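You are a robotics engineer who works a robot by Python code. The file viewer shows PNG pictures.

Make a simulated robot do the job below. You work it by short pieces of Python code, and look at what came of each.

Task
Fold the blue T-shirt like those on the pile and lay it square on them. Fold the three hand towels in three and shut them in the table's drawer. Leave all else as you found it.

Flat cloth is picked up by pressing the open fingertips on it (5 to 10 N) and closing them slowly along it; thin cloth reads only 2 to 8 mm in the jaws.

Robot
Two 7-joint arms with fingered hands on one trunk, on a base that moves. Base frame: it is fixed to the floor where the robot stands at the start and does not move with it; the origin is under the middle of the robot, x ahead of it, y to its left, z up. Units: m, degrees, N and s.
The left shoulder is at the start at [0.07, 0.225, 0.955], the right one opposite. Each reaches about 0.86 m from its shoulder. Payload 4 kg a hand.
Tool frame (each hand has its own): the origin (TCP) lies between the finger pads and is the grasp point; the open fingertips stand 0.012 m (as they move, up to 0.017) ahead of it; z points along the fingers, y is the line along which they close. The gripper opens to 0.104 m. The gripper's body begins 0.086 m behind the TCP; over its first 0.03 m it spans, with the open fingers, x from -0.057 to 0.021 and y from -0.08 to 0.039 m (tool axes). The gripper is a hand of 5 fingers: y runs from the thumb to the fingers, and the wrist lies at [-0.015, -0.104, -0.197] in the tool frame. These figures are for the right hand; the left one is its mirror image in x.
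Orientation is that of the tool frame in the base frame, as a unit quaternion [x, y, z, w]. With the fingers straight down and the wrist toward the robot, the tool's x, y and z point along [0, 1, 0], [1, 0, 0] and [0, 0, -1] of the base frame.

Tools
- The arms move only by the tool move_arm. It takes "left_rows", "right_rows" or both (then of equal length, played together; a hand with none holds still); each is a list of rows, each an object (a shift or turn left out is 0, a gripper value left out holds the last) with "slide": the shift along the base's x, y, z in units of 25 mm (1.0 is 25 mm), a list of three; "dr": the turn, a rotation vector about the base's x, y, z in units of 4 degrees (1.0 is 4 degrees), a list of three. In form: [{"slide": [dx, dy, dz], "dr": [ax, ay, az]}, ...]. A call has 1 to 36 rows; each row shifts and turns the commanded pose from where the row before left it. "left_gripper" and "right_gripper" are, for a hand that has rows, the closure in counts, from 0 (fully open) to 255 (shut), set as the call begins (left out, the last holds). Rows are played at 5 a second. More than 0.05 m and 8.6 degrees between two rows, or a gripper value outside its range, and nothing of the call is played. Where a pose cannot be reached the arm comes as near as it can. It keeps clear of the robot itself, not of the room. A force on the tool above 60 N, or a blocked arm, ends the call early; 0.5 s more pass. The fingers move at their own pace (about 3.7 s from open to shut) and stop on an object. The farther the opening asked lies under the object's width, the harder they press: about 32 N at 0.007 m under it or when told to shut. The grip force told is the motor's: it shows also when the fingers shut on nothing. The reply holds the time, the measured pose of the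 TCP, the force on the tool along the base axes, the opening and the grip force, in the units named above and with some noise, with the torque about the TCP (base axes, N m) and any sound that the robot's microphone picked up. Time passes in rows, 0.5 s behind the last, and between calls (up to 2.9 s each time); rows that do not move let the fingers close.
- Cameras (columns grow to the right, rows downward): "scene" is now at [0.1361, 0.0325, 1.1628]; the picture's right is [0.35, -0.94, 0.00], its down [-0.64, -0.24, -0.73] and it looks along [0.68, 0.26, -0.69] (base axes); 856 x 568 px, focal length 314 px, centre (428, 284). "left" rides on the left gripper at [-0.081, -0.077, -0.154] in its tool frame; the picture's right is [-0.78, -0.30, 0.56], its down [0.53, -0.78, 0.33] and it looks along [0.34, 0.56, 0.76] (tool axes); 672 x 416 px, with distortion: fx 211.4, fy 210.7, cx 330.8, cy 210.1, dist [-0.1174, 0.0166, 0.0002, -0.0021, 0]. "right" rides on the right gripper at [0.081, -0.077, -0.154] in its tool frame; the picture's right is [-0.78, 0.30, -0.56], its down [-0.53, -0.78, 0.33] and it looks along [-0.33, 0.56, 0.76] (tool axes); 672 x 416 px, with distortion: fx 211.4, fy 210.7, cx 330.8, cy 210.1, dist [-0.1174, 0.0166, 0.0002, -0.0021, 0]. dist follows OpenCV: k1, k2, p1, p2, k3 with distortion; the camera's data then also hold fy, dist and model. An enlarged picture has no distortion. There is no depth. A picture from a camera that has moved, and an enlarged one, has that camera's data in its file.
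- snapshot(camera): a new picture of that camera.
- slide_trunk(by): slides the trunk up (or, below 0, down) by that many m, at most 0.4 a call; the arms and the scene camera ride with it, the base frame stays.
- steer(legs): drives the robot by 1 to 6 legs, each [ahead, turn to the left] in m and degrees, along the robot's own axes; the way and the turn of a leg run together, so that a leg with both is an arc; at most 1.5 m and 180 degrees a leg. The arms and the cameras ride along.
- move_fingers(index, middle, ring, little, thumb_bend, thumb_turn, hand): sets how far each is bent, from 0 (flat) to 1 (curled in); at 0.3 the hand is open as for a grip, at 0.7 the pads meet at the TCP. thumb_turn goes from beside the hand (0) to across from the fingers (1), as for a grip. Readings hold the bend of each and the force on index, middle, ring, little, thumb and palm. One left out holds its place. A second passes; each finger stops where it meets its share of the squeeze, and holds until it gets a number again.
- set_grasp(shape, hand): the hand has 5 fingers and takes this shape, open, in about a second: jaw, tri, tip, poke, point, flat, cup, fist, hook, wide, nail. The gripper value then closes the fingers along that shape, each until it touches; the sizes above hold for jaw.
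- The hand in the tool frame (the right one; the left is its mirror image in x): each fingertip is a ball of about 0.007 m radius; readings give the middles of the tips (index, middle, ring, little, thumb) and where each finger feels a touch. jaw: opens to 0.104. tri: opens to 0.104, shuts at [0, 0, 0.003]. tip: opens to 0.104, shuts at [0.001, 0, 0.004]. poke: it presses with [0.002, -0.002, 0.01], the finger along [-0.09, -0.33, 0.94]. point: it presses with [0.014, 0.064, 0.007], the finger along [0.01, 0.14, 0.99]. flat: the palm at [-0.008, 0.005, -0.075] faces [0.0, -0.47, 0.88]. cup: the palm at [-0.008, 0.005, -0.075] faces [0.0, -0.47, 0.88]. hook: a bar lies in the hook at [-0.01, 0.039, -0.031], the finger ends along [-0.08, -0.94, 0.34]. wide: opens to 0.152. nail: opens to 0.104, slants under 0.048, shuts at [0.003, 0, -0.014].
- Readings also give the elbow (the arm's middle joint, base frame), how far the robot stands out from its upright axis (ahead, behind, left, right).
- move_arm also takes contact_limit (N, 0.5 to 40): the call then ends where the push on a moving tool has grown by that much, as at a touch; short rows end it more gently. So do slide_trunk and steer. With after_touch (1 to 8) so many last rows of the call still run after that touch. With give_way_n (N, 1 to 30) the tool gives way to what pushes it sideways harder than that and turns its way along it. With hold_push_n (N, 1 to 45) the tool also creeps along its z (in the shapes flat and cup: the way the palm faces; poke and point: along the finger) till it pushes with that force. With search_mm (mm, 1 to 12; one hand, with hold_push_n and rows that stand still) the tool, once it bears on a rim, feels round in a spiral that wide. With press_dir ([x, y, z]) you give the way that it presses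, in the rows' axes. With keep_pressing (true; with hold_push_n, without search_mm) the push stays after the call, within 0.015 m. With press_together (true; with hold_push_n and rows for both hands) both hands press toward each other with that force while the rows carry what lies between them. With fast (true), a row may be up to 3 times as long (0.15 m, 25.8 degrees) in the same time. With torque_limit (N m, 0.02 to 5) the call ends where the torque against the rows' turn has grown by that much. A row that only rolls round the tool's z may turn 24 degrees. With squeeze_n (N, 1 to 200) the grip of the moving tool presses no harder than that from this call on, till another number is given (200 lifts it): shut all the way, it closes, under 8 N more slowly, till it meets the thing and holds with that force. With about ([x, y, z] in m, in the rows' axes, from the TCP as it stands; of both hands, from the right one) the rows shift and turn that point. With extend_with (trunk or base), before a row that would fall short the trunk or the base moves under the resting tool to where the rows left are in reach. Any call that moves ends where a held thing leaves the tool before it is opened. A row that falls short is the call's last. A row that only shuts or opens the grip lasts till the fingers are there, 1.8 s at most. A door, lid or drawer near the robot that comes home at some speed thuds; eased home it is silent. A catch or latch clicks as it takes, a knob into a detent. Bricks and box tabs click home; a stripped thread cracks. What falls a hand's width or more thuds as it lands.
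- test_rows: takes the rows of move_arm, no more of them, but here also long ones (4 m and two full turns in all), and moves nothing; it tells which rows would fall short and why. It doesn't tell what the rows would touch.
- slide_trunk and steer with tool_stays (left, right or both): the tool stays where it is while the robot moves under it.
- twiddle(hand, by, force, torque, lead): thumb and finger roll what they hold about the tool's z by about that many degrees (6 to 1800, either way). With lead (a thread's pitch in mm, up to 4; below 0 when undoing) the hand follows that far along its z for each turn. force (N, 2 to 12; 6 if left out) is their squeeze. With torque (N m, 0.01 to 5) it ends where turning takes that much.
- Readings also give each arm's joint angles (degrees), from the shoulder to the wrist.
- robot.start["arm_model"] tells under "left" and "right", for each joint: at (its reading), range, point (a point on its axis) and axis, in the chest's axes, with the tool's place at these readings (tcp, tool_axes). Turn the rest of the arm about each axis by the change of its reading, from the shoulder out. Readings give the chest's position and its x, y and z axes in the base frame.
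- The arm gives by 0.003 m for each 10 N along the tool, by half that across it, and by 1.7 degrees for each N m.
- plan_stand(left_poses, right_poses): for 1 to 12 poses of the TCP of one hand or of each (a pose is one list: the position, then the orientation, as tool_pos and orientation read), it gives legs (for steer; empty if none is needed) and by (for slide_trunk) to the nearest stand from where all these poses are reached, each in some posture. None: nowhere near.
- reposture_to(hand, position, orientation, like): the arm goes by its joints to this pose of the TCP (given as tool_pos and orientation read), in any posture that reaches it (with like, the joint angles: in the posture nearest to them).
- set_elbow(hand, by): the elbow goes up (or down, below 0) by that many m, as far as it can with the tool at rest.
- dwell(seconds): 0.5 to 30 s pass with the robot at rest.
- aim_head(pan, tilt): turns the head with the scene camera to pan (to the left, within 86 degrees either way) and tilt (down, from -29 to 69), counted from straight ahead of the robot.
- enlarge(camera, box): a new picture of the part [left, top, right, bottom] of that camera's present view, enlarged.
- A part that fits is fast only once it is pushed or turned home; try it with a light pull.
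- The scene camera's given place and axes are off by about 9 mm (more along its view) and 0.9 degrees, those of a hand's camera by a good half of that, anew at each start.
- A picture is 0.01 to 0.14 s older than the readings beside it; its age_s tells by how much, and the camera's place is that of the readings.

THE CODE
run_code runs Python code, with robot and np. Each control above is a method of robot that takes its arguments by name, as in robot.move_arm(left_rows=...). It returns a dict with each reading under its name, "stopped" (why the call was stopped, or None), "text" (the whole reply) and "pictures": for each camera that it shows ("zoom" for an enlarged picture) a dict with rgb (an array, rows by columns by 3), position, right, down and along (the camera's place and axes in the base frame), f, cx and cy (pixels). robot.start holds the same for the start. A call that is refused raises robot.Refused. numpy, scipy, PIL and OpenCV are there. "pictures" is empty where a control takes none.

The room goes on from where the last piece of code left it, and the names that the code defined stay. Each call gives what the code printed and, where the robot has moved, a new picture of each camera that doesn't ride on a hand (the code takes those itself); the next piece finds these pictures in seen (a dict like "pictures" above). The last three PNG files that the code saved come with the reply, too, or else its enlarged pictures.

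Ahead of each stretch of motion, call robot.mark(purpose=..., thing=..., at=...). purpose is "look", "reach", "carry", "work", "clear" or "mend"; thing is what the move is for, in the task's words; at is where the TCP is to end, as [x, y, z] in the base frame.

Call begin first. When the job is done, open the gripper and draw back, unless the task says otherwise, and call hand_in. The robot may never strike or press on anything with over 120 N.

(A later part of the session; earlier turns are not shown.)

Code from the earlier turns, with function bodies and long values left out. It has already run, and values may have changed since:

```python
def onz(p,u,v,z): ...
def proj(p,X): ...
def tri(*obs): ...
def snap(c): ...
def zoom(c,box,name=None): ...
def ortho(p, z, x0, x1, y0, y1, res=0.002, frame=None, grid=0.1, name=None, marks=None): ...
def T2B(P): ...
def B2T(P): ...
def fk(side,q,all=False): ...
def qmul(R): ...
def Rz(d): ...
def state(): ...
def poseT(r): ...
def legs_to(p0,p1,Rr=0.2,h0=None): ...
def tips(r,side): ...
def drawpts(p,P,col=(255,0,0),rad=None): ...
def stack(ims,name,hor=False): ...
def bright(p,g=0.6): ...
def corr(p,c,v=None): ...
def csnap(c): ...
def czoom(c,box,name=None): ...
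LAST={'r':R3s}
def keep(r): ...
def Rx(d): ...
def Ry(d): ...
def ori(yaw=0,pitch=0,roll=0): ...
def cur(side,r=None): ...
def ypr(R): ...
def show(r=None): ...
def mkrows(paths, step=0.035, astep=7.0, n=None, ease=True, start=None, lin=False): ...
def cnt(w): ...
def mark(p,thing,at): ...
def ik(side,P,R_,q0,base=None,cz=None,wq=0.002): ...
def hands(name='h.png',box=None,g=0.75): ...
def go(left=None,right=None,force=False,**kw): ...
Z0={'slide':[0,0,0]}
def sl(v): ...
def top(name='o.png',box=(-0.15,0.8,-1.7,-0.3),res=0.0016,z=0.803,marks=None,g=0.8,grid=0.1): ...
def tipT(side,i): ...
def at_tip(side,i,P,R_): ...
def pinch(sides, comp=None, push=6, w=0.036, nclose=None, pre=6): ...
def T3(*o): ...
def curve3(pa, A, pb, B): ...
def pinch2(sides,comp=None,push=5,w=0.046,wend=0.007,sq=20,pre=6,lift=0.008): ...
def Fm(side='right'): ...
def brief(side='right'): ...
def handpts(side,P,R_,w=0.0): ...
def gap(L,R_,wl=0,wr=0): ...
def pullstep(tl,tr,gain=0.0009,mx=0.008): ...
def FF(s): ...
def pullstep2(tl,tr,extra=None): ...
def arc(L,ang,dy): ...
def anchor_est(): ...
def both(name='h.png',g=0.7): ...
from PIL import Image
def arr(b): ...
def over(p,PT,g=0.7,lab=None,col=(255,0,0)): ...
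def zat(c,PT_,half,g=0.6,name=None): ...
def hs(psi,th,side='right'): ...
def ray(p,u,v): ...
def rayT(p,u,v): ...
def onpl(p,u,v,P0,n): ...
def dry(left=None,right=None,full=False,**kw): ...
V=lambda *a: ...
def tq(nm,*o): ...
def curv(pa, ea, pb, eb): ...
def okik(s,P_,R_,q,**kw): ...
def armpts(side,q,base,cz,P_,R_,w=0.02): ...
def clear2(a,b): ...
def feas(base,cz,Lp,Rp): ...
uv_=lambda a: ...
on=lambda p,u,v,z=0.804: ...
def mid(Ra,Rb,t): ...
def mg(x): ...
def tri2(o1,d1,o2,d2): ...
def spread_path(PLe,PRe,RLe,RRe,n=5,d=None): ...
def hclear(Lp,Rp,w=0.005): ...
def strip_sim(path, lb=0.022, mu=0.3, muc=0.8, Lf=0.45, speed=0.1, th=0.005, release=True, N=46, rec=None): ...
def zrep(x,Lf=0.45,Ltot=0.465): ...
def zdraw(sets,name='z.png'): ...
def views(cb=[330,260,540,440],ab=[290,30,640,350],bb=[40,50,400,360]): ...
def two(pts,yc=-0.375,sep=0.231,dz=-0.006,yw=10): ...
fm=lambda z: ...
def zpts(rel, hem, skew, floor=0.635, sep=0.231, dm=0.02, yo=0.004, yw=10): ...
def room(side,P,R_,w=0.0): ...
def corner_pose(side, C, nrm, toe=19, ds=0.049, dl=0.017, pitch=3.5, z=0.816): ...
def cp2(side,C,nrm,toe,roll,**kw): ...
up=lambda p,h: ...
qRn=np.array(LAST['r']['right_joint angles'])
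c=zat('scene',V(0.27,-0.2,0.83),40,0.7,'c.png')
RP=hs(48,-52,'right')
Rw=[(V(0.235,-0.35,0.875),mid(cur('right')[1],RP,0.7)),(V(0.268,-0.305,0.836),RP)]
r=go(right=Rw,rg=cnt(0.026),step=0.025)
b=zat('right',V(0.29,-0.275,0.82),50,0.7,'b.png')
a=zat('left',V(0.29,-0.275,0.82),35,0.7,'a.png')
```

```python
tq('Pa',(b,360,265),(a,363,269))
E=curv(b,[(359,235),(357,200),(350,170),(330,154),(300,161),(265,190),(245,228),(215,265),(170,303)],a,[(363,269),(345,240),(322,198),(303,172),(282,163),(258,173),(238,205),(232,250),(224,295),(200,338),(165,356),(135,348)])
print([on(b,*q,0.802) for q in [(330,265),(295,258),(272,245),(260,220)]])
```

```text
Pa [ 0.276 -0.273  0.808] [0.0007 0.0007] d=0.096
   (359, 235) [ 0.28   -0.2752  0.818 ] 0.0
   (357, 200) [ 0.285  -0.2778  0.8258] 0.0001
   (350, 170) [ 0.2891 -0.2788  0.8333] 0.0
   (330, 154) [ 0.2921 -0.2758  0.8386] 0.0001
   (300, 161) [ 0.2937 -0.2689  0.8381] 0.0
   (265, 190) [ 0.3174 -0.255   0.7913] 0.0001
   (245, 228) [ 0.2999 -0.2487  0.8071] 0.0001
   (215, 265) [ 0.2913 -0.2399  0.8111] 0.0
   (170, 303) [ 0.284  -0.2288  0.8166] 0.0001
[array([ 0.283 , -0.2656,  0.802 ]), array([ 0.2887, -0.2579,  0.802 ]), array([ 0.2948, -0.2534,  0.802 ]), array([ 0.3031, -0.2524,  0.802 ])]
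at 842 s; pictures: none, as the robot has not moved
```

```python
W=[at_tip('right',4,V(0.268,-0.274,0.826),RP),at_tip('right',4,V(0.284,-0.261,0.8235),RP)]
mark('reach','pink hand towel',W[-1][0])
r=go(right=W,step=0.012,quiet=True)
b=zat('right',V(0.29,-0.275,0.82),50,0.7,'a.png')
yv=RP[:,1]
r=keep(robot.move_arm(right_rows=[sl(-yv*0.002)]*4+[Z0]*4,right_gripper=255,squeeze_n=20)); brief('right')
print(B2T(tips(r,'right')).round(4))
b=zat('right',V(0.29,-0.275,0.82),50,0.7,'b.png'); a=zat('left',V(0.29,-0.275,0.82),35,0.7,'c.png')
```

```text
right [ 0.2927 -0.2707  0.8249] F [ 4.2 -3.5 -3.8] g 9.0 tips y [ 0.004   0.0027 -0.0092] 
[[ 0.3016 -0.2668  0.8249]
 [ 0.2911 -0.2766  0.8146]
 [ 0.2775 -0.2864  0.8079]
 [ 0.2663 -0.3017  0.8083]
 [ 0.2873 -0.263   0.8218]]
at 846 s; pictures: scene, a.png, b.png, c.png
```

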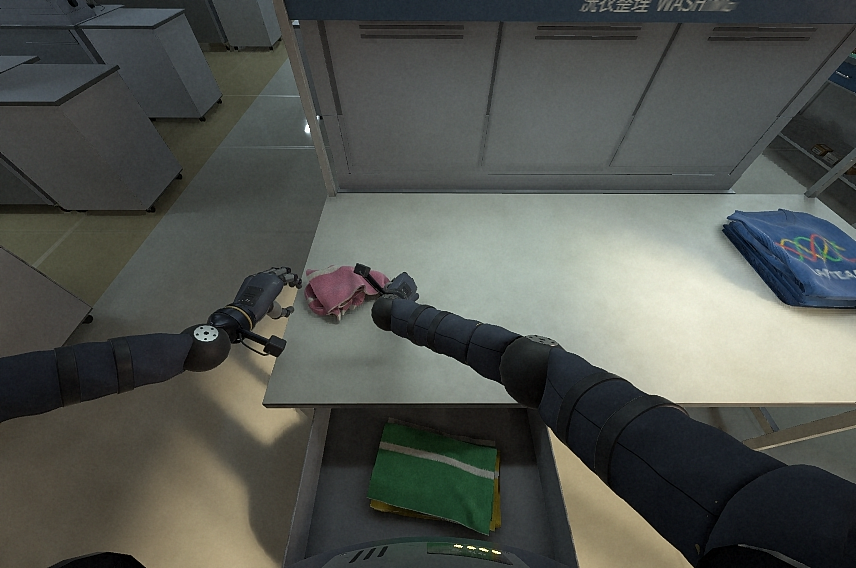

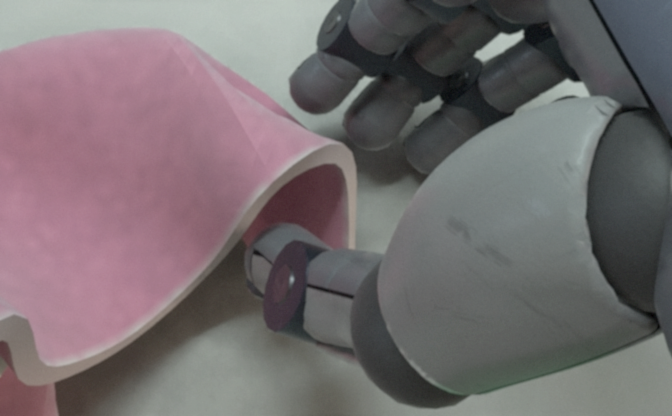

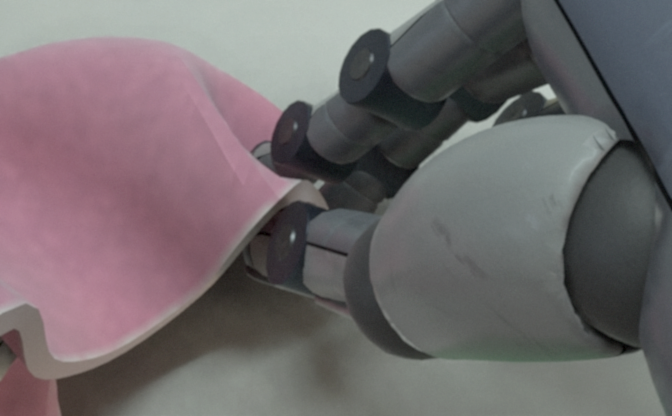

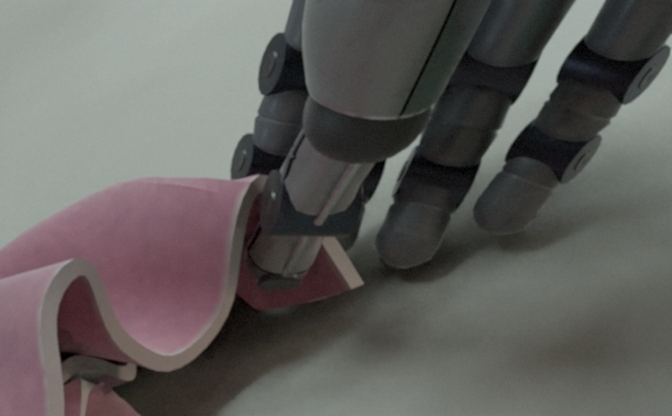

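```python
pR,RR=cur('right'); R2=ori(20,-35)
Rw=[(pR+V(-0.005,-0.008,0.03),RR),(V(0.24,-0.325,0.905),mid(RR,R2,0.5)),(V(0.175,-0.36,0.945),R2)]
mark('carry','pink hand towel',Rw[-1][0])
r=go(right=Rw,step=0.016,rg=255); brief('right')
c=zat('scene',V(0.24,-0.22,0.86),52,0.7,'c.png'); a=zat('left',V(0.22,-0.2,0.85),95,0.7,'a.png'); b=csnap('right'); Image.fromarray(arr(bright(b,0.7))).save('b.png')
```

```text
t 849.1 stopped: None | base [-0.358 -0.37   0.   ] chest z 1.3195
  left [ 0.1885 -0.0793  0.9401] ypr [-12.3 -29.6   0.5] F [ 3.1 -0.3  1. ] w 0.04 g 0.0 ff [0.0, 0.1, 0.1, 0.1, 0.0, 0.0] q [56.4, 68.2, -99.5, 107.7, -35.2, -34.2, 115.1] elb [-0.17  0.15  1.24]
  right [ 0.1752 -0.3607  0.9451] ypr [ 20.  -34.7  -0. ] F [ 5.   0.1 -4.5] w 0.0 g 20.2 ff [0.1, 0.0, 0.1, 0.0, 0.1, 0.1] q [61.1, 27.1, -108.3, 105.4, -24.3, -64.8, 104.8] elb [-0.03 -0.73  1.17]
   ["right joints allow a turn about the tool's z of: [130.0, -330.0]"]
right [ 0.1752 -0.3607  0.9451] F [ 5.   0.1 -4.5] g 20.2 tips y [ 0.0021  0.0035 -0.0084]
at 850 s; pictures: scene, c.png, a.png, b.png
```

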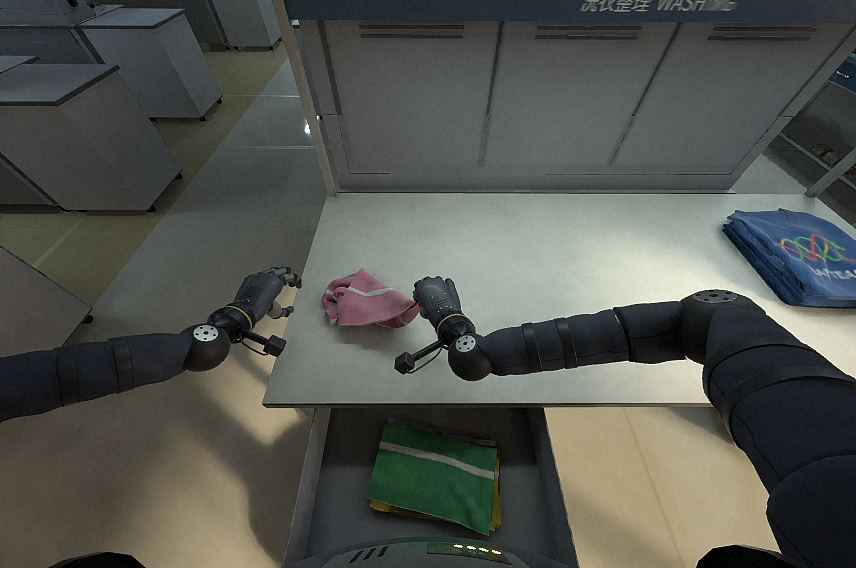

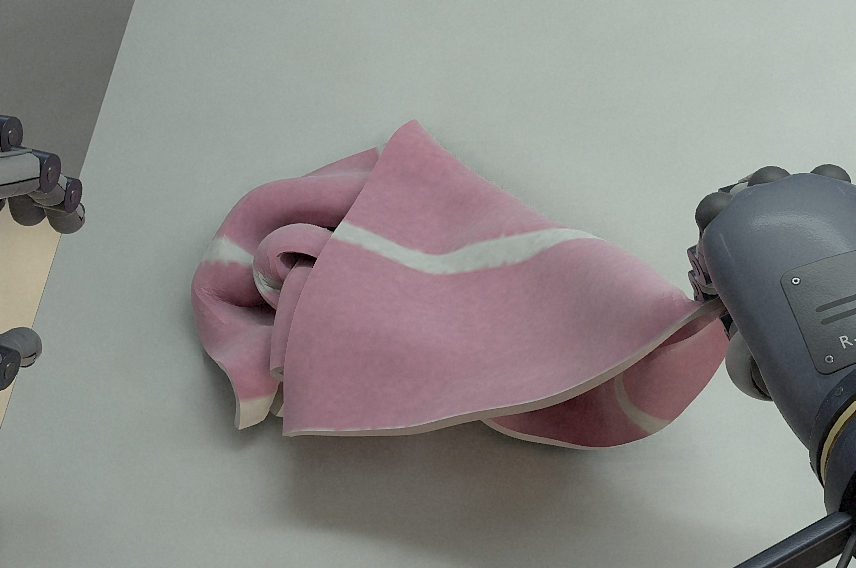

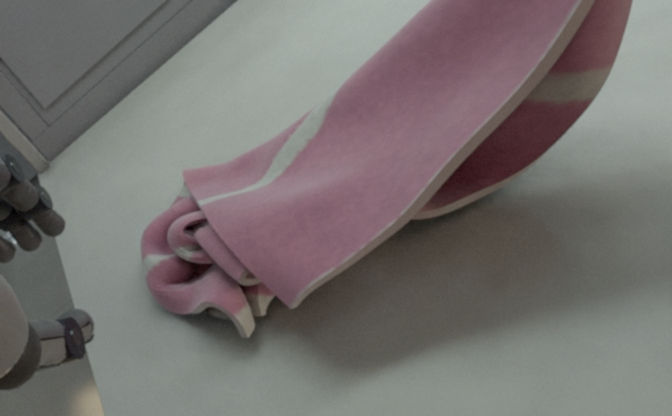

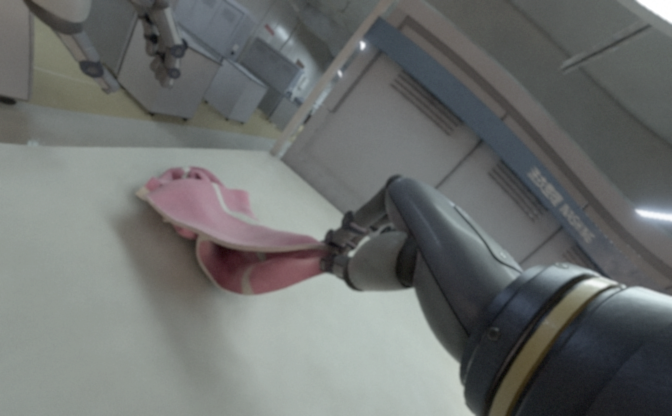

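```python
b=czoom('right',[120,150,260,260]); Image.fromarray(arr(bright(b,0.7))).save('b.png')
Pb=tq('Pb',(c,284,434),(a,293,306))
tq('loop',(c,276,378),(a,247,282)); tq('white',(c,238,429),(a,247,336)); tq('white2',(c,278,417),(a,260,315))
print('long'); curv(a,[(275,290),(255,272),(230,245)],c,[(284,434),(284,380),(290,330),(310,275),(335,232)])
print('short'); curv(a,[(315,287),(350,263),(400,224)],c,[(284,434),(340,433),(420,428),(480,415),(560,397)])
```

```text
Pb [ 0.173 -0.159  0.838] [0.0011 0.0011] d=0.100
loop [ 0.202 -0.151  0.838] [0.0013 0.0013] d=0.074
white [ 0.189 -0.131  0.816] [0.0008 0.0008] d=0.096
white2 [ 0.2   -0.146  0.809] [0.0003 0.0003] d=0.081
long
   (275, 290) [ 0.1818 -0.1588  0.8426] 0.0001
   (255, 272) [ 0.1941 -0.158   0.8484] 0.0001
   (230, 245) [ 0.2137 -0.1588  0.8568] 0.0002
short
   (315, 287) [ 0.1809 -0.1772  0.8271] 0.0
   (350, 263) [ 0.1932 -0.2053  0.8096] 0.0
   (400, 224) [ 0.1682 -0.2224  0.8472] 0.0029
at 850 s; pictures: b.png
```

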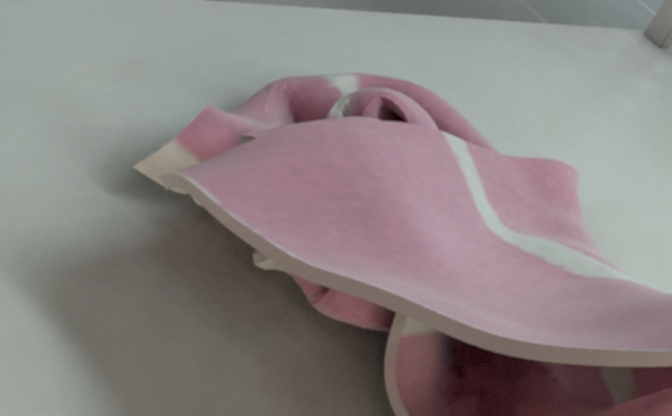

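```python
curv(b,[(172,184),(205,198),(240,228),(290,262)],c,[(284,434),(340,433),(420,428),(480,415),(560,397)])
RPL=ori(-12,-57)
Lw=[(V(0.135,-0.13,0.895),ori(-12,-45)),(V(0.14,-0.17,0.850),RPL)]
print([room('left',*w,0.036) for w in Lw+[(V(0.19,-0.178,0.848),RPL)]],hclear((V(0.19,-0.178,0.848),RPL),cur('right')),dry(left=Lw+[(V(0.19,-0.178,0.848),RPL)]))
mark('reach','pink hand towel',V(0.19,-0.178,0.848))
r=go(left=Lw,lg=cnt(0.036),step=0.022)
a=zat('left',V(0.18,-0.18,0.845),70,0.65,'a.png'); b=zat('right',V(0.17,-0.17,0.845),50,0.65,'b.png')
print(B2T(tips(r,'left')).round(4))
```

```text
(172, 184) [ 0.1805 -0.1555  0.827 ] 0.0001
   (205, 198) [ 0.1735 -0.1745  0.8396] 0.0
   (240, 228) [ 0.1749 -0.1879  0.8381] 0.0001
   (290, 262) [ 0.1732 -0.2088  0.8429] 0.0001
[0.069, 0.021, 0.019] 0.145 (8, 'every row is in reach')
t 851.8 stopped: None | base [-0.358 -0.37   0.   ] chest z 1.3204
  left [ 0.1402 -0.1706  0.8502] ypr [-12.4 -56.9   0.3] F [ 2.8 -0.   3.5] w 0.0364 g 0.1 ff [0.0, 0.0, 0.0, 0.1, 0.1, 0.0] q [31.6, 44.6, -99.5, 84.9, -81.0, -70.6, 142.7] elb [-0.16  0.07  1.11]
  right [ 0.1754 -0.3605  0.9449] ypr [ 19.9 -34.7   0.1] F [ 3.9 -0.7 -3.2] w 0.0 g 19.6 ff [0.0, 0.0, 0.0, 0.0, 0.1, 0.0] q [61.0, 27.0, -108.3, 105.1, -24.4, -64.7, 105.0] elb [-0.03 -0.73  1.17]
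   ["left joints allow a turn about the tool's z of: [260.0, -200.0]"]
[[ 0.1557 -0.1802  0.8688]
 [ 0.1594 -0.1631  0.8697]
 [ 0.1599 -0.1474  0.8718]
 [ 0.1544 -0.1301  0.88  ]
 [ 0.1294 -0.1678  0.828 ]]
at 852 s; pictures: scene, a.png, b.png
```

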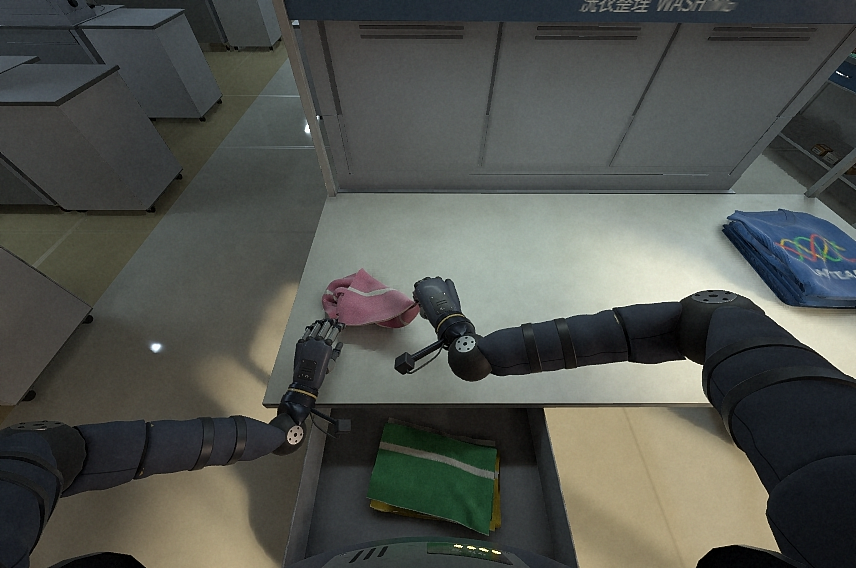

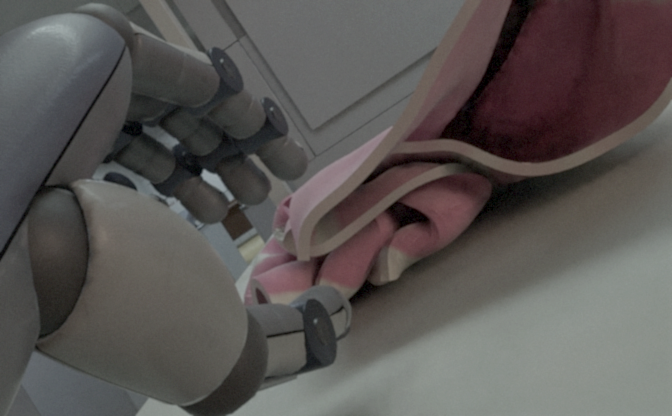

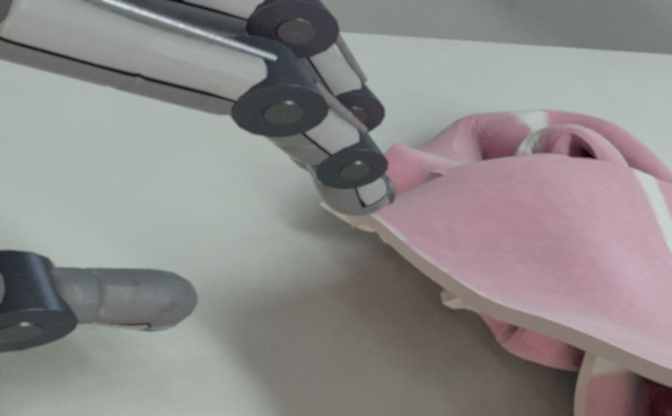

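```python
curv(a,[(303,255),(306,228),(322,207),(345,189),(385,150)],b,[(350,212),(380,228),(410,255),(460,292),(520,320),(600,345),(670,375)])
print('corner w/ head',tq('Pb',(c,284,434),(a,303,258)))
print('loop edge',[onpl(a,*q,(0.205,0,0),(1,0,0)).round(3) for q in [(320,247),(355,222),(390,195)]])
```

```text
(303, 255) [ 0.1765 -0.1603  0.8335] 0.0001
   (306, 228) [ 0.1688 -0.1687  0.8423] 0.0002
   (322, 207) [ 0.1672 -0.1781  0.8456] 0.0001
   (345, 189) [ 0.1663 -0.1887  0.8466] 0.0001
   (385, 150) [ 0.1643 -0.208   0.8505] 0.0
Pb [ 0.177 -0.158  0.833] [0.001 0.001] d=0.095
corner w/ head [ 0.1774 -0.1584  0.8326]
loop edge [array([ 0.205, -0.161,  0.828]), array([ 0.205, -0.179,  0.829]), array([ 0.205, -0.198,  0.83 ])]
at 852 s; pictures: none, as the robot has not moved
```

```python
r=go(left=[(V(0.187,-0.177,0.849),RPL)],step=0.014,quiet=True)
r=keep(robot.move_arm(left_rows=[Z0]*8,left_gripper=255,squeeze_n=20)); brief('left')
a=zat('left',V(0.185,-0.18,0.85),60,0.65,'a.png'); b=zat('right',V(0.18,-0.17,0.85),50,0.65,'b.png')
```

```text
left [ 0.1867 -0.1765  0.8485] F [ 2.  -0.7  1.8] g 20.0 tips y [ 0.0052  0.     -0.008 ]
at 857 s; pictures: scene, a.png, b.png
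```

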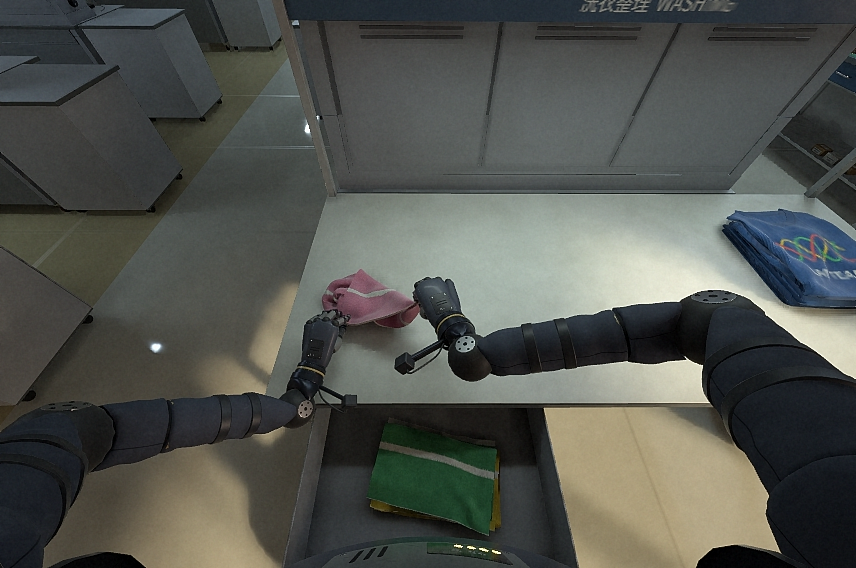

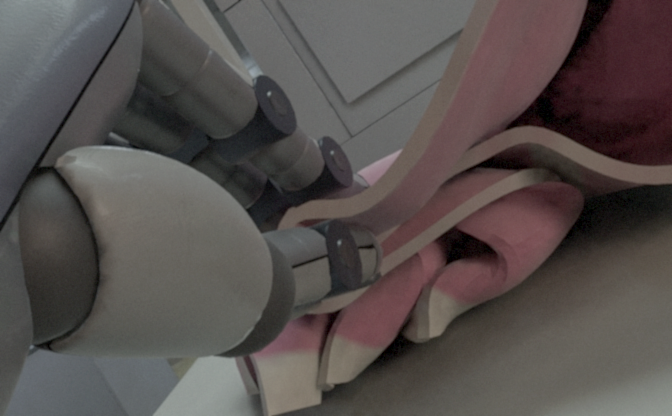

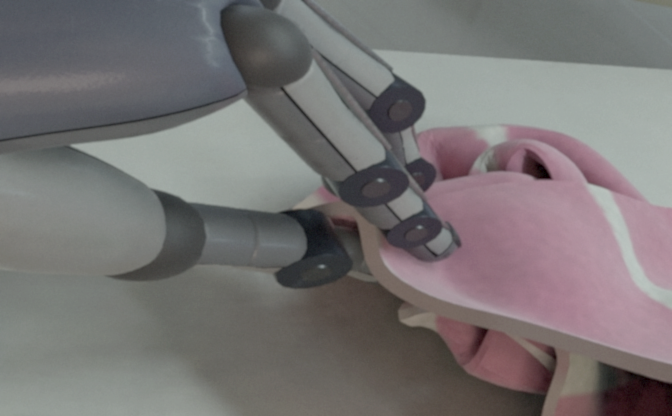

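```python
Lw=[(V(0.178,-0.172,0.92),ori(-12,-48)),(V(0.165,-0.205,1.05),ori(-12,-30)),(V(0.14,-0.272,1.20),ori(-12,-18))]
Rw=[(V(0.172,-0.38,0.965),ori(18,-33)),(V(0.165,-0.425,1.06),ori(14,-25)),(V(0.14,-0.500,1.20),ori(12,-18))]
print([hclear(l,r_) for l,r_ in zip(Lw,Rw)])
mark('carry','pink hand towel',V(-0.01,-0.39,1.14))
r=go(left=Lw,right=Rw,step=0.025); brief('left'); brief('right')
both('h.png')
```

```text
[0.102, 0.066, 0.058]
t 860.7 stopped: None | base [-0.358 -0.37   0.   ] chest z 1.3197
  left [ 0.1396 -0.2725  1.2004] ypr [-12.2 -18.3   0.5] F [ 2.2 -2.2 -0.5] w 0.0 g 19.8 ff [0.0, 0.1, 0.1, 0.0, 0.0, 0.0] q [90.1, 46.8, -82.1, 134.2, 41.9, -81.8, 76.7] elb [-0.05  0.08  1.32]
  right [ 0.1397 -0.4998  1.2007] ypr [ 11.8 -18.    0.1] F [ 1.4  0.4 -1.8] w 0.0 g 20.1 ff [0.0, 0.0, 0.0, 0.0, 0.0, 0.0] q [97.6, 54.3, -90.2, 135.5, 44.4, -73.7, 77.0] elb [-0.08 -0.85  1.35]
   ["left joints allow a turn about the tool's z of: [240.0, -90.0]", "right joints allow a turn about the tool's z of: [90.0, -240.0]"]
left [ 0.1396 -0.2725  1.2004] F [ 2.2 -2.2 -0.5] g 19.8 tips y [ 0.0052  0.0001 -0.008 ] 
right [ 0.1397 -0.4998  1.2007] F [ 1.4  0.4 -1.8] g 20.1 tips y [ 0.0035  0.0035 -0.0084]
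at 861 s; pictures: scene, h.png
```

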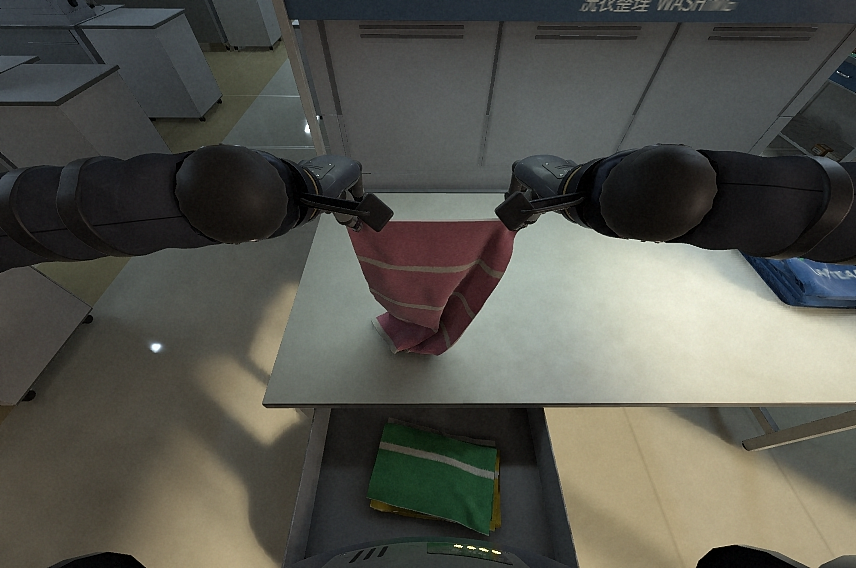

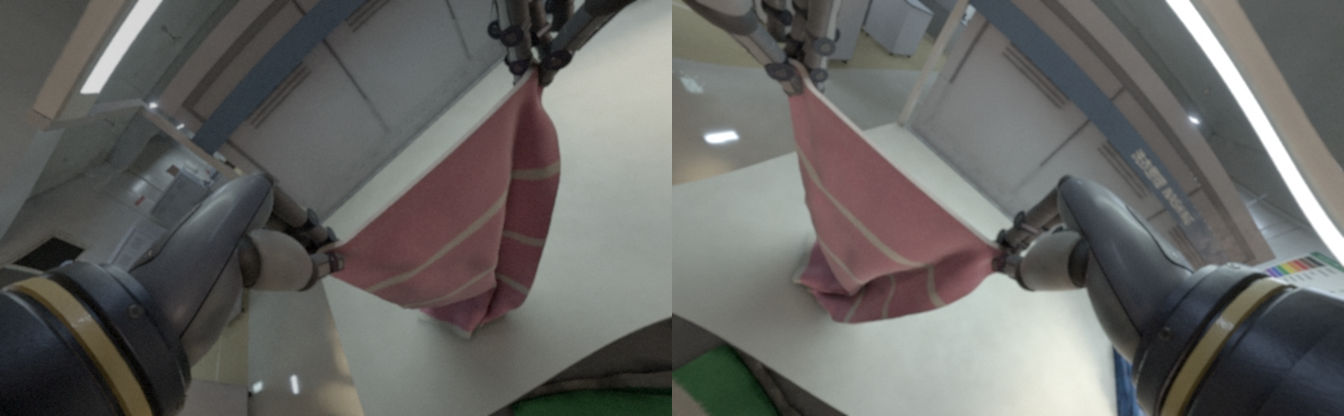

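```python
r=keep(robot.slide_trunk(by=0.06))
r=keep(robot.steer(legs=[[-0.17,0]])); show()
c,a,b=views(cb=[330,200,540,420])
```

```text
t 866.0 stopped: None | base [-0.528 -0.367  0.3  ] chest z 1.3785
  left [-0.0329 -0.2725  1.261 ] ypr [-12.2 -18.2   0.4] F [ 2.9 -1.9  0.7] w 0.0 g 20.0 ff [0.0, 0.0, 0.1, 0.1, 0.0, 0.1] q [90.4, 46.8, -82.2, 134.0, 42.3, -81.6, 76.6] elb [-0.22  0.08  1.38]
  right [-0.0334 -0.4992  1.2609] ypr [ 11.8 -18.2   0.1] F [ 2.6 -0.8 -2.4] w 0.0 g 19.9 ff [0.0, 0.1, 0.1, 0.0, 0.0, 0.1] q [98.8, 54.2, -91.3, 135.6, 44.5, -73.4, 77.6] elb [-0.25 -0.85  1.41]
at 867 s; pictures: scene, c.png, a.png, b.png
```

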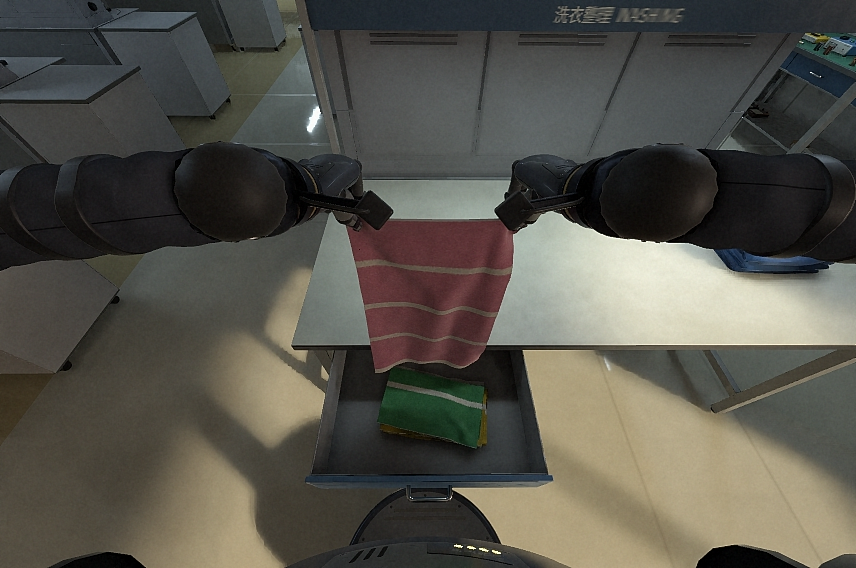

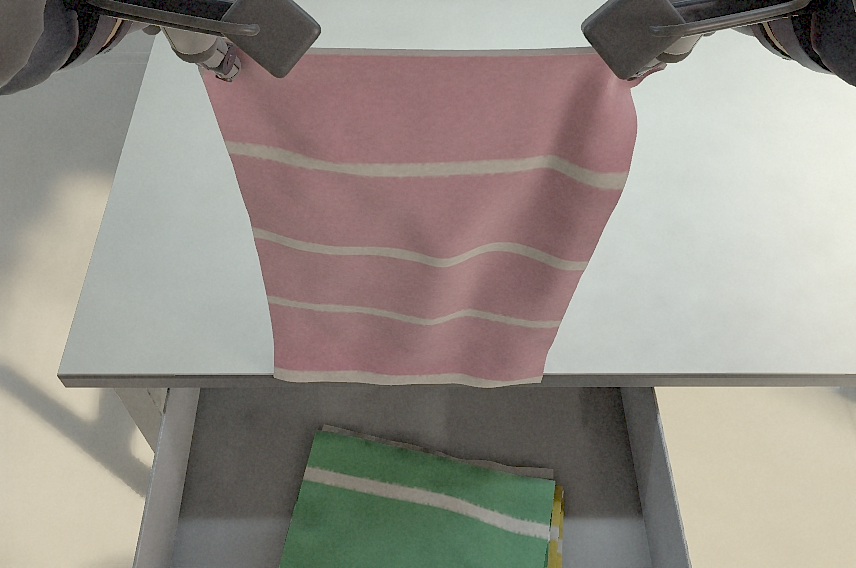

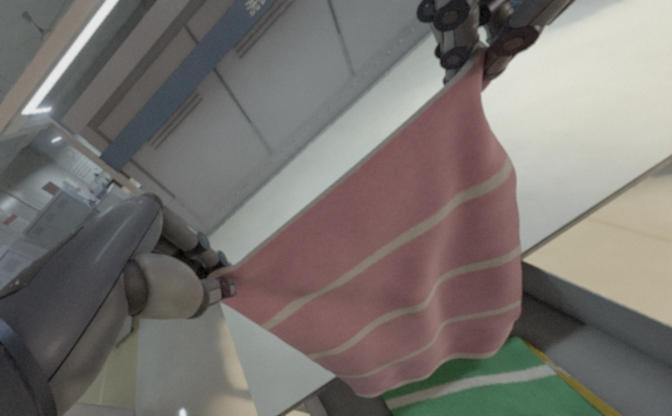

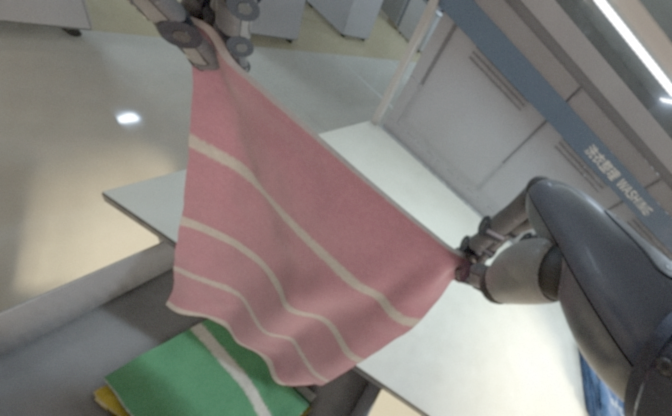

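```python
c,a,b=views(cb=[330,200,540,420])
```

```text
at 871 s; pictures: c.png, a.png, b.png
```

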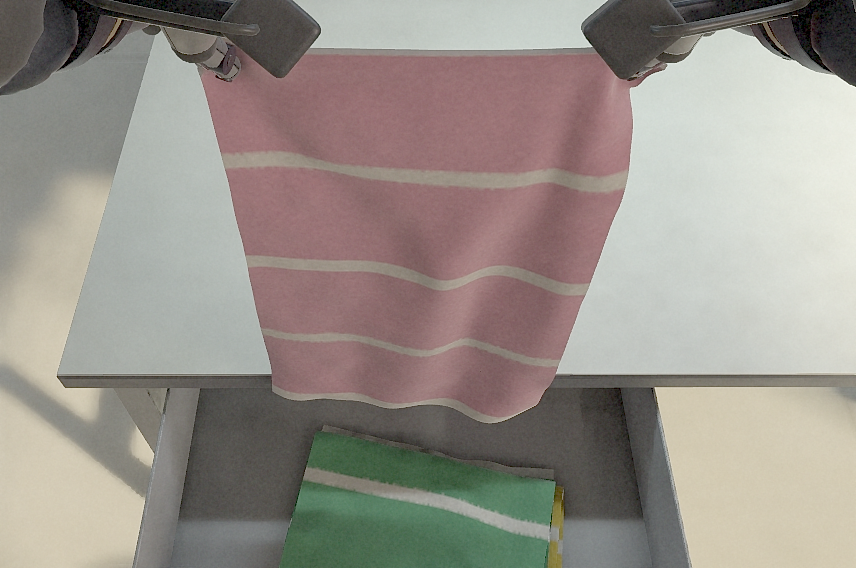

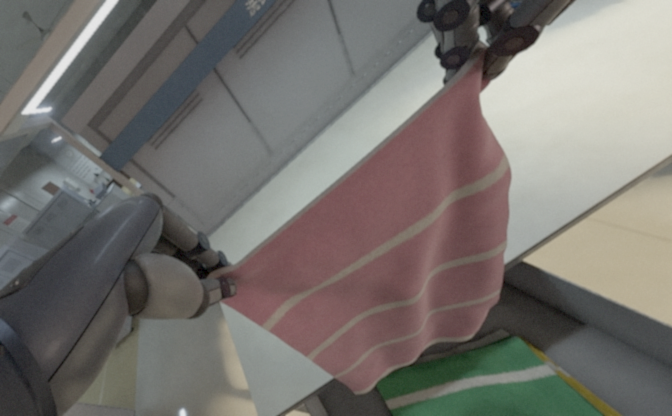

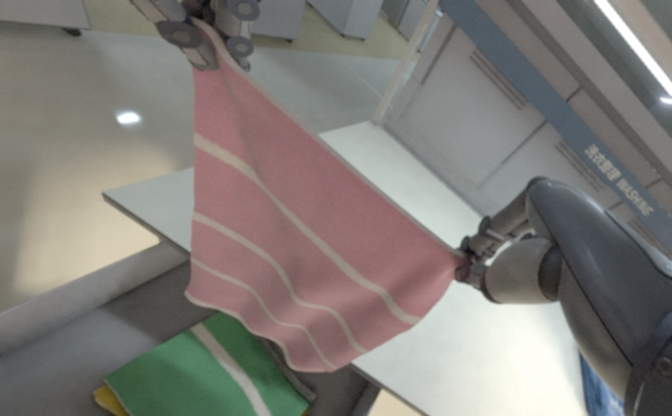

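```python
G=cur('left')[0]
tq('BL',(c,273,392),(a,357,393),(b,186,297)); tq('s3L',(c,262,331),(a,336,377),(b,191,259)); tq('s2L',(c,247,261),(a,309,357),(b,193,214)); tq('s1L',(c,223,160),(a,265,328),(b,195,139))
G=cur('right')[0]
tq('BR',(c,538,404),(a,490,312)); tq('s3R',(c,558,364),(a,499,295),(b,335,368)); tq('s2R',(c,587,289),(a,505,247),(b,365,352)); tq('s1R',(c,627,180),(a,508,160),(b,418,322))
tq('Bm',(c,495,422),(a,455,342),(b,295,370))
tq('g topL',(a,404,416),(b,104,378)) if 0 else None
tq('g f2R',(c,556,481),(a,516,336)); tq('g sR',(c,551,533),(a,552,370)); tq('g sL',(c,304,474),(b,196,328),(a,389,404)); tq('g f2L',(c,317,431),(b,219,312))
d=czoom('left',[500,20,590,130]); Image.fromarray(arr(bright(d,0.6))).save('d.png')
e=czoom('right',[270,210,380,320]); Image.fromarray(arr(bright(e,0.6))).save('e.png')
```

```text
BL [-0.058 -0.254  0.862] [0.0086 0.0052 0.0134] d=0.400
s3L [-0.049 -0.255  0.964] [0.0058 0.0024 0.0072] d=0.298
s2L [-0.043 -0.256  1.061] [0.0044 0.0008 0.0047] d=0.201
s1L [-0.036 -0.255  1.168] [0.0041 0.0011 0.0032] d=0.095
BR [-0.057 -0.499  0.846] [0.0009 0.0009] d=0.416
s3R [-0.059 -0.504  0.926] [0.0041 0.0064 0.0026] d=0.336
s2R [-0.055 -0.509  1.041] [0.0043 0.0045 0.0004] d=0.221
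s1R [-0.044 -0.518  1.158] [0.0029 0.002  0.001 ] d=0.106
Bm [-0.048 -0.458  0.767] [0.0115 0.0158 0.0081] d=0.496
g f2R [-0.073 -0.539  0.683] [0.0007 0.0007] d=0.581
g sR [-0.128 -0.527  0.679] [0.0021 0.0021] d=0.590
g sL [-0.06  -0.263  0.674] [0.003  0.0011 0.0019] d=0.633
g f2L [-0.033 -0.278  0.729] [0.001 0.001] d=0.576
at 873 s; pictures: d.png, e.png
```

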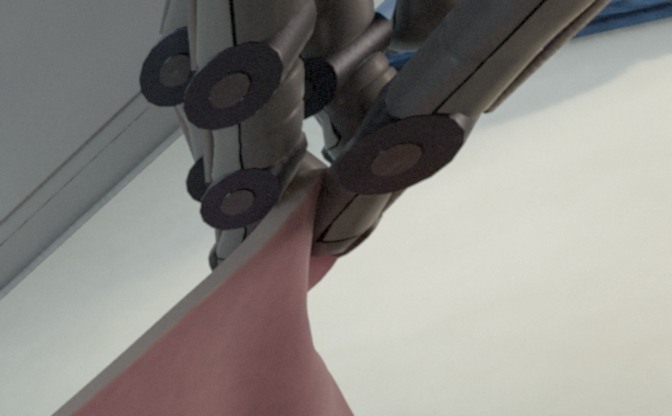

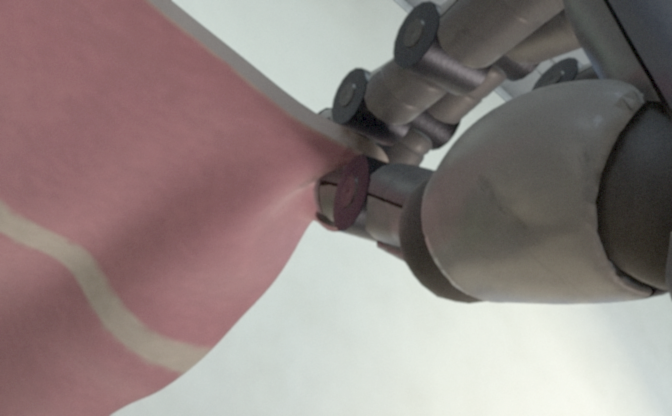

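```python
hemP=(-0.05,-0.403); kwP=dict(floor=0.68,sep=0.228,dm=-0.010,yo=0.001,yw=12); skP=-11
rel0=[(0.012,0.53,-12,0),(0.018,0.476,-8,0)]
rel1=[(0.0,0.461,-8,0),(-0.030,0.453,-6,0),(-0.066,0.430,-3,0),(-0.104,0.388,0,0),(-0.140,0.348,0,0)]
relA=[(-0.075,0.278,-14,0),(-0.004,0.213,-28,0)]; relB=[(-0.008,0.18,-30,0),(-0.018,0.145,-28,0.1),(-0.055,0.095,-15,0.5),(-0.126,0.046,-5,1)]
W=zpts(rel0+rel1+relA+relB,hemP,skP,**kwP); print([(hclear(l,r_),room('left',*l),room('right',*r_)) for l,r_ in zip(W['left'],W['right'])],dry(**W,step=0.03))
mark('work','pink hand towel',V(-0.19,-0.38,1.03))
r=go(**zpts(rel0,hemP,skP,**kwP),step=0.014,still=3)
c,a,b=views(cb=[330,250,540,450])
```

```text
[(0.052, 0.396, 0.411), (0.048, 0.342, 0.357), (0.048, 0.329, 0.345), (0.046, 0.323, 0.343), (0.042, 0.305, 0.333), (0.039, 0.276, 0.311), (0.039, 0.257, 0.276), (0.054, 0.166, 0.207), (0.067, 0.084, 0.114), (0.068, 0.052, 0.092), (0.067, 0.025, 0.081), (0.055, 0.035, 0.095), (0.044, 0.091, 0.042)] (27, 'right hand would fall short: row 9, 10, 11 (row 9: joint 4 at its end (1 is at the shoulder); short by 0.029 m and 1.0 degrees; another posture of the arm reaches the last pose; with extend_with the robot looks for a place from wh')
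t 875.3 stopped: None | base [-0.528 -0.367  0.3  ] chest z 1.3783
  left [-0.0081 -0.2934  1.1497] ypr [-23.   -8.1  -0.1] F [ 0.7 -0.5  2. ] w 0.0 g 19.8 ff [0.1, 0.1, 0.0, 0.0, 0.0, 0.0] q [81.0, 44.0, -89.0, 121.3, 42.3, -64.6, 63.8] elb [-0.21  0.07  1.34]
  right [-0.0517 -0.5172  1.1596] ypr [ 1.  -8.   0.1] F [0.9 0.2 1.4] w 0.0 g 20.1 ff [0.0, 0.1, 0.0, 0.1, 0.0, 0.0] q [89.3, 51.0, -97.7, 134.5, 38.6, -80.9, 88.9] elb [-0.24 -0.84  1.37]
   ["left joints allow a turn about the tool's z of: [220.0, -110.0]", "right joints allow a turn about the tool's z of: [80.0, -250.0]"]
at 876 s; pictures: scene, c.png, a.png, b.png
```

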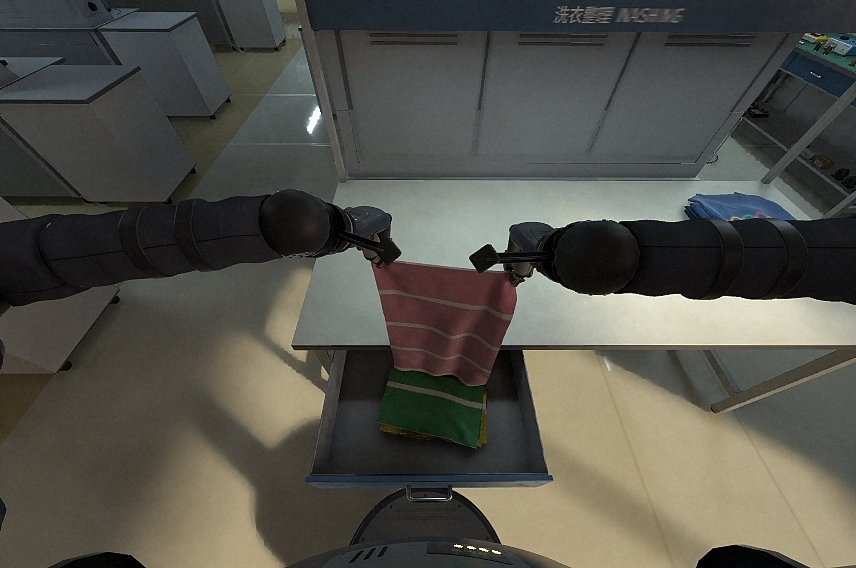

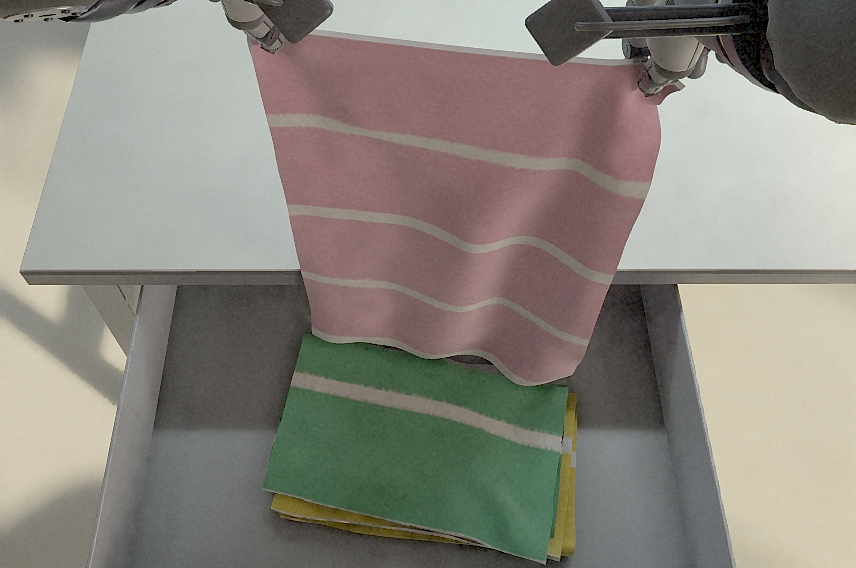

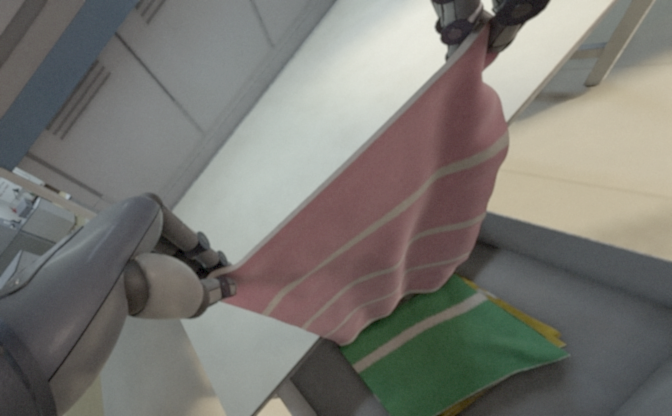

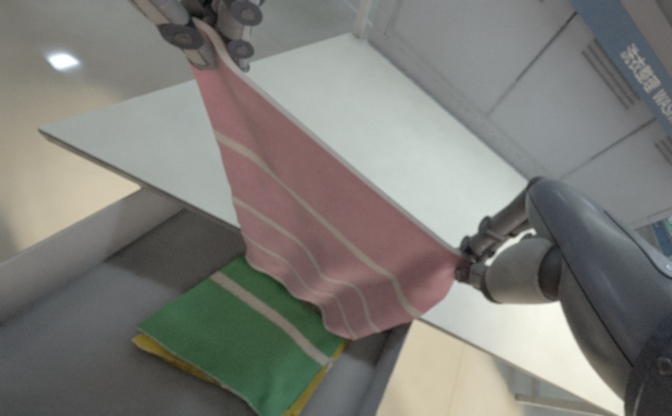

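```python
G=cur('left')[0]; tq('BL',(c,313,334),(a,344,345),(b,246,262)); tq('Bm',(c,530,384),(a,436,291),(b,330,331)); tq('Bm2',(c,432,358),(a,385,318),(b,298,298))
for pt in (8,14,20):
    rel1=[(0.0,0.461,-4,0),(-0.030,0.453,pt*0.2,0),(-0.066,0.430,pt*0.6,0),(-0.104,0.388,pt,0),(-0.145,0.343,pt,0)]
    print(pt,dry(**zpts(rel1+[(-0.075,0.278,-3,0),(-0.004,0.213,-22,0)],hemP,skP,**kwP),step=0.018))
```

```text
BL [-0.019 -0.284  0.688] [0.0037 0.0005 0.0032] d=0.462
Bm [-0.073 -0.497  0.682] [0.0055 0.0069 0.0031] d=0.514
Bm2 [-0.035 -0.4    0.652] [0.0068 0.0109 0.0058] d=0.509
8 (25, 'every row is in reach')
14 (25, 'every row is in reach')
20 (25, 'every row is in reach')
at 876 s; pictures: scene
```

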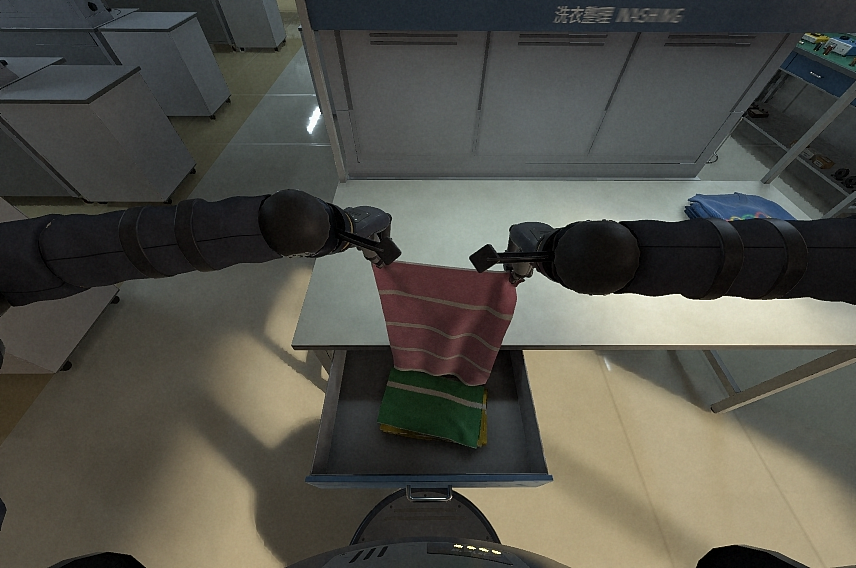

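```python
rel1=[(-0.002,0.467,-4,0),(-0.032,0.457,2,0),(-0.068,0.433,5,0),(-0.106,0.390,9,0),(-0.142,0.348,9,0)]
r=go(**zpts(rel1,hemP,skP,**kwP),step=0.016)
c,a,b=views(cb=[320,320,550,480])
```

```text
t 879.7 stopped: None | base [-0.528 -0.367  0.3  ] chest z 1.3794
  left [-0.1682 -0.2633  1.0234] ypr [-22.9   8.9   0.1] F [ 1.9 -2.5  3.1] w 0.0 g 20.1 ff [0.1, 0.1, 0.0, 0.1, 0.0, 0.1] q [67.6, 47.4, -100.6, 135.1, 32.7, -73.2, 74.1] elb [-0.24  0.08  1.29]
  right [-0.2112 -0.487   1.0331] ypr [ 0.8  9.1 -0. ] F [1.8 0.4 2.2] w 0.0 g 19.9 ff [0.0, 0.0, 0.0, 0.0, 0.0, 0.0] q [72.5, 42.1, -110.0, 143.4, 29.6, -90.4, 106.7] elb [-0.22 -0.8   1.3 ]
   ["left joints allow a turn about the tool's z of: [240.0, -90.0]", "right joints allow a turn about the tool's z of: [60.0, -70.0]"]
at 881 s; pictures: scene, c.png, a.png, b.png
```

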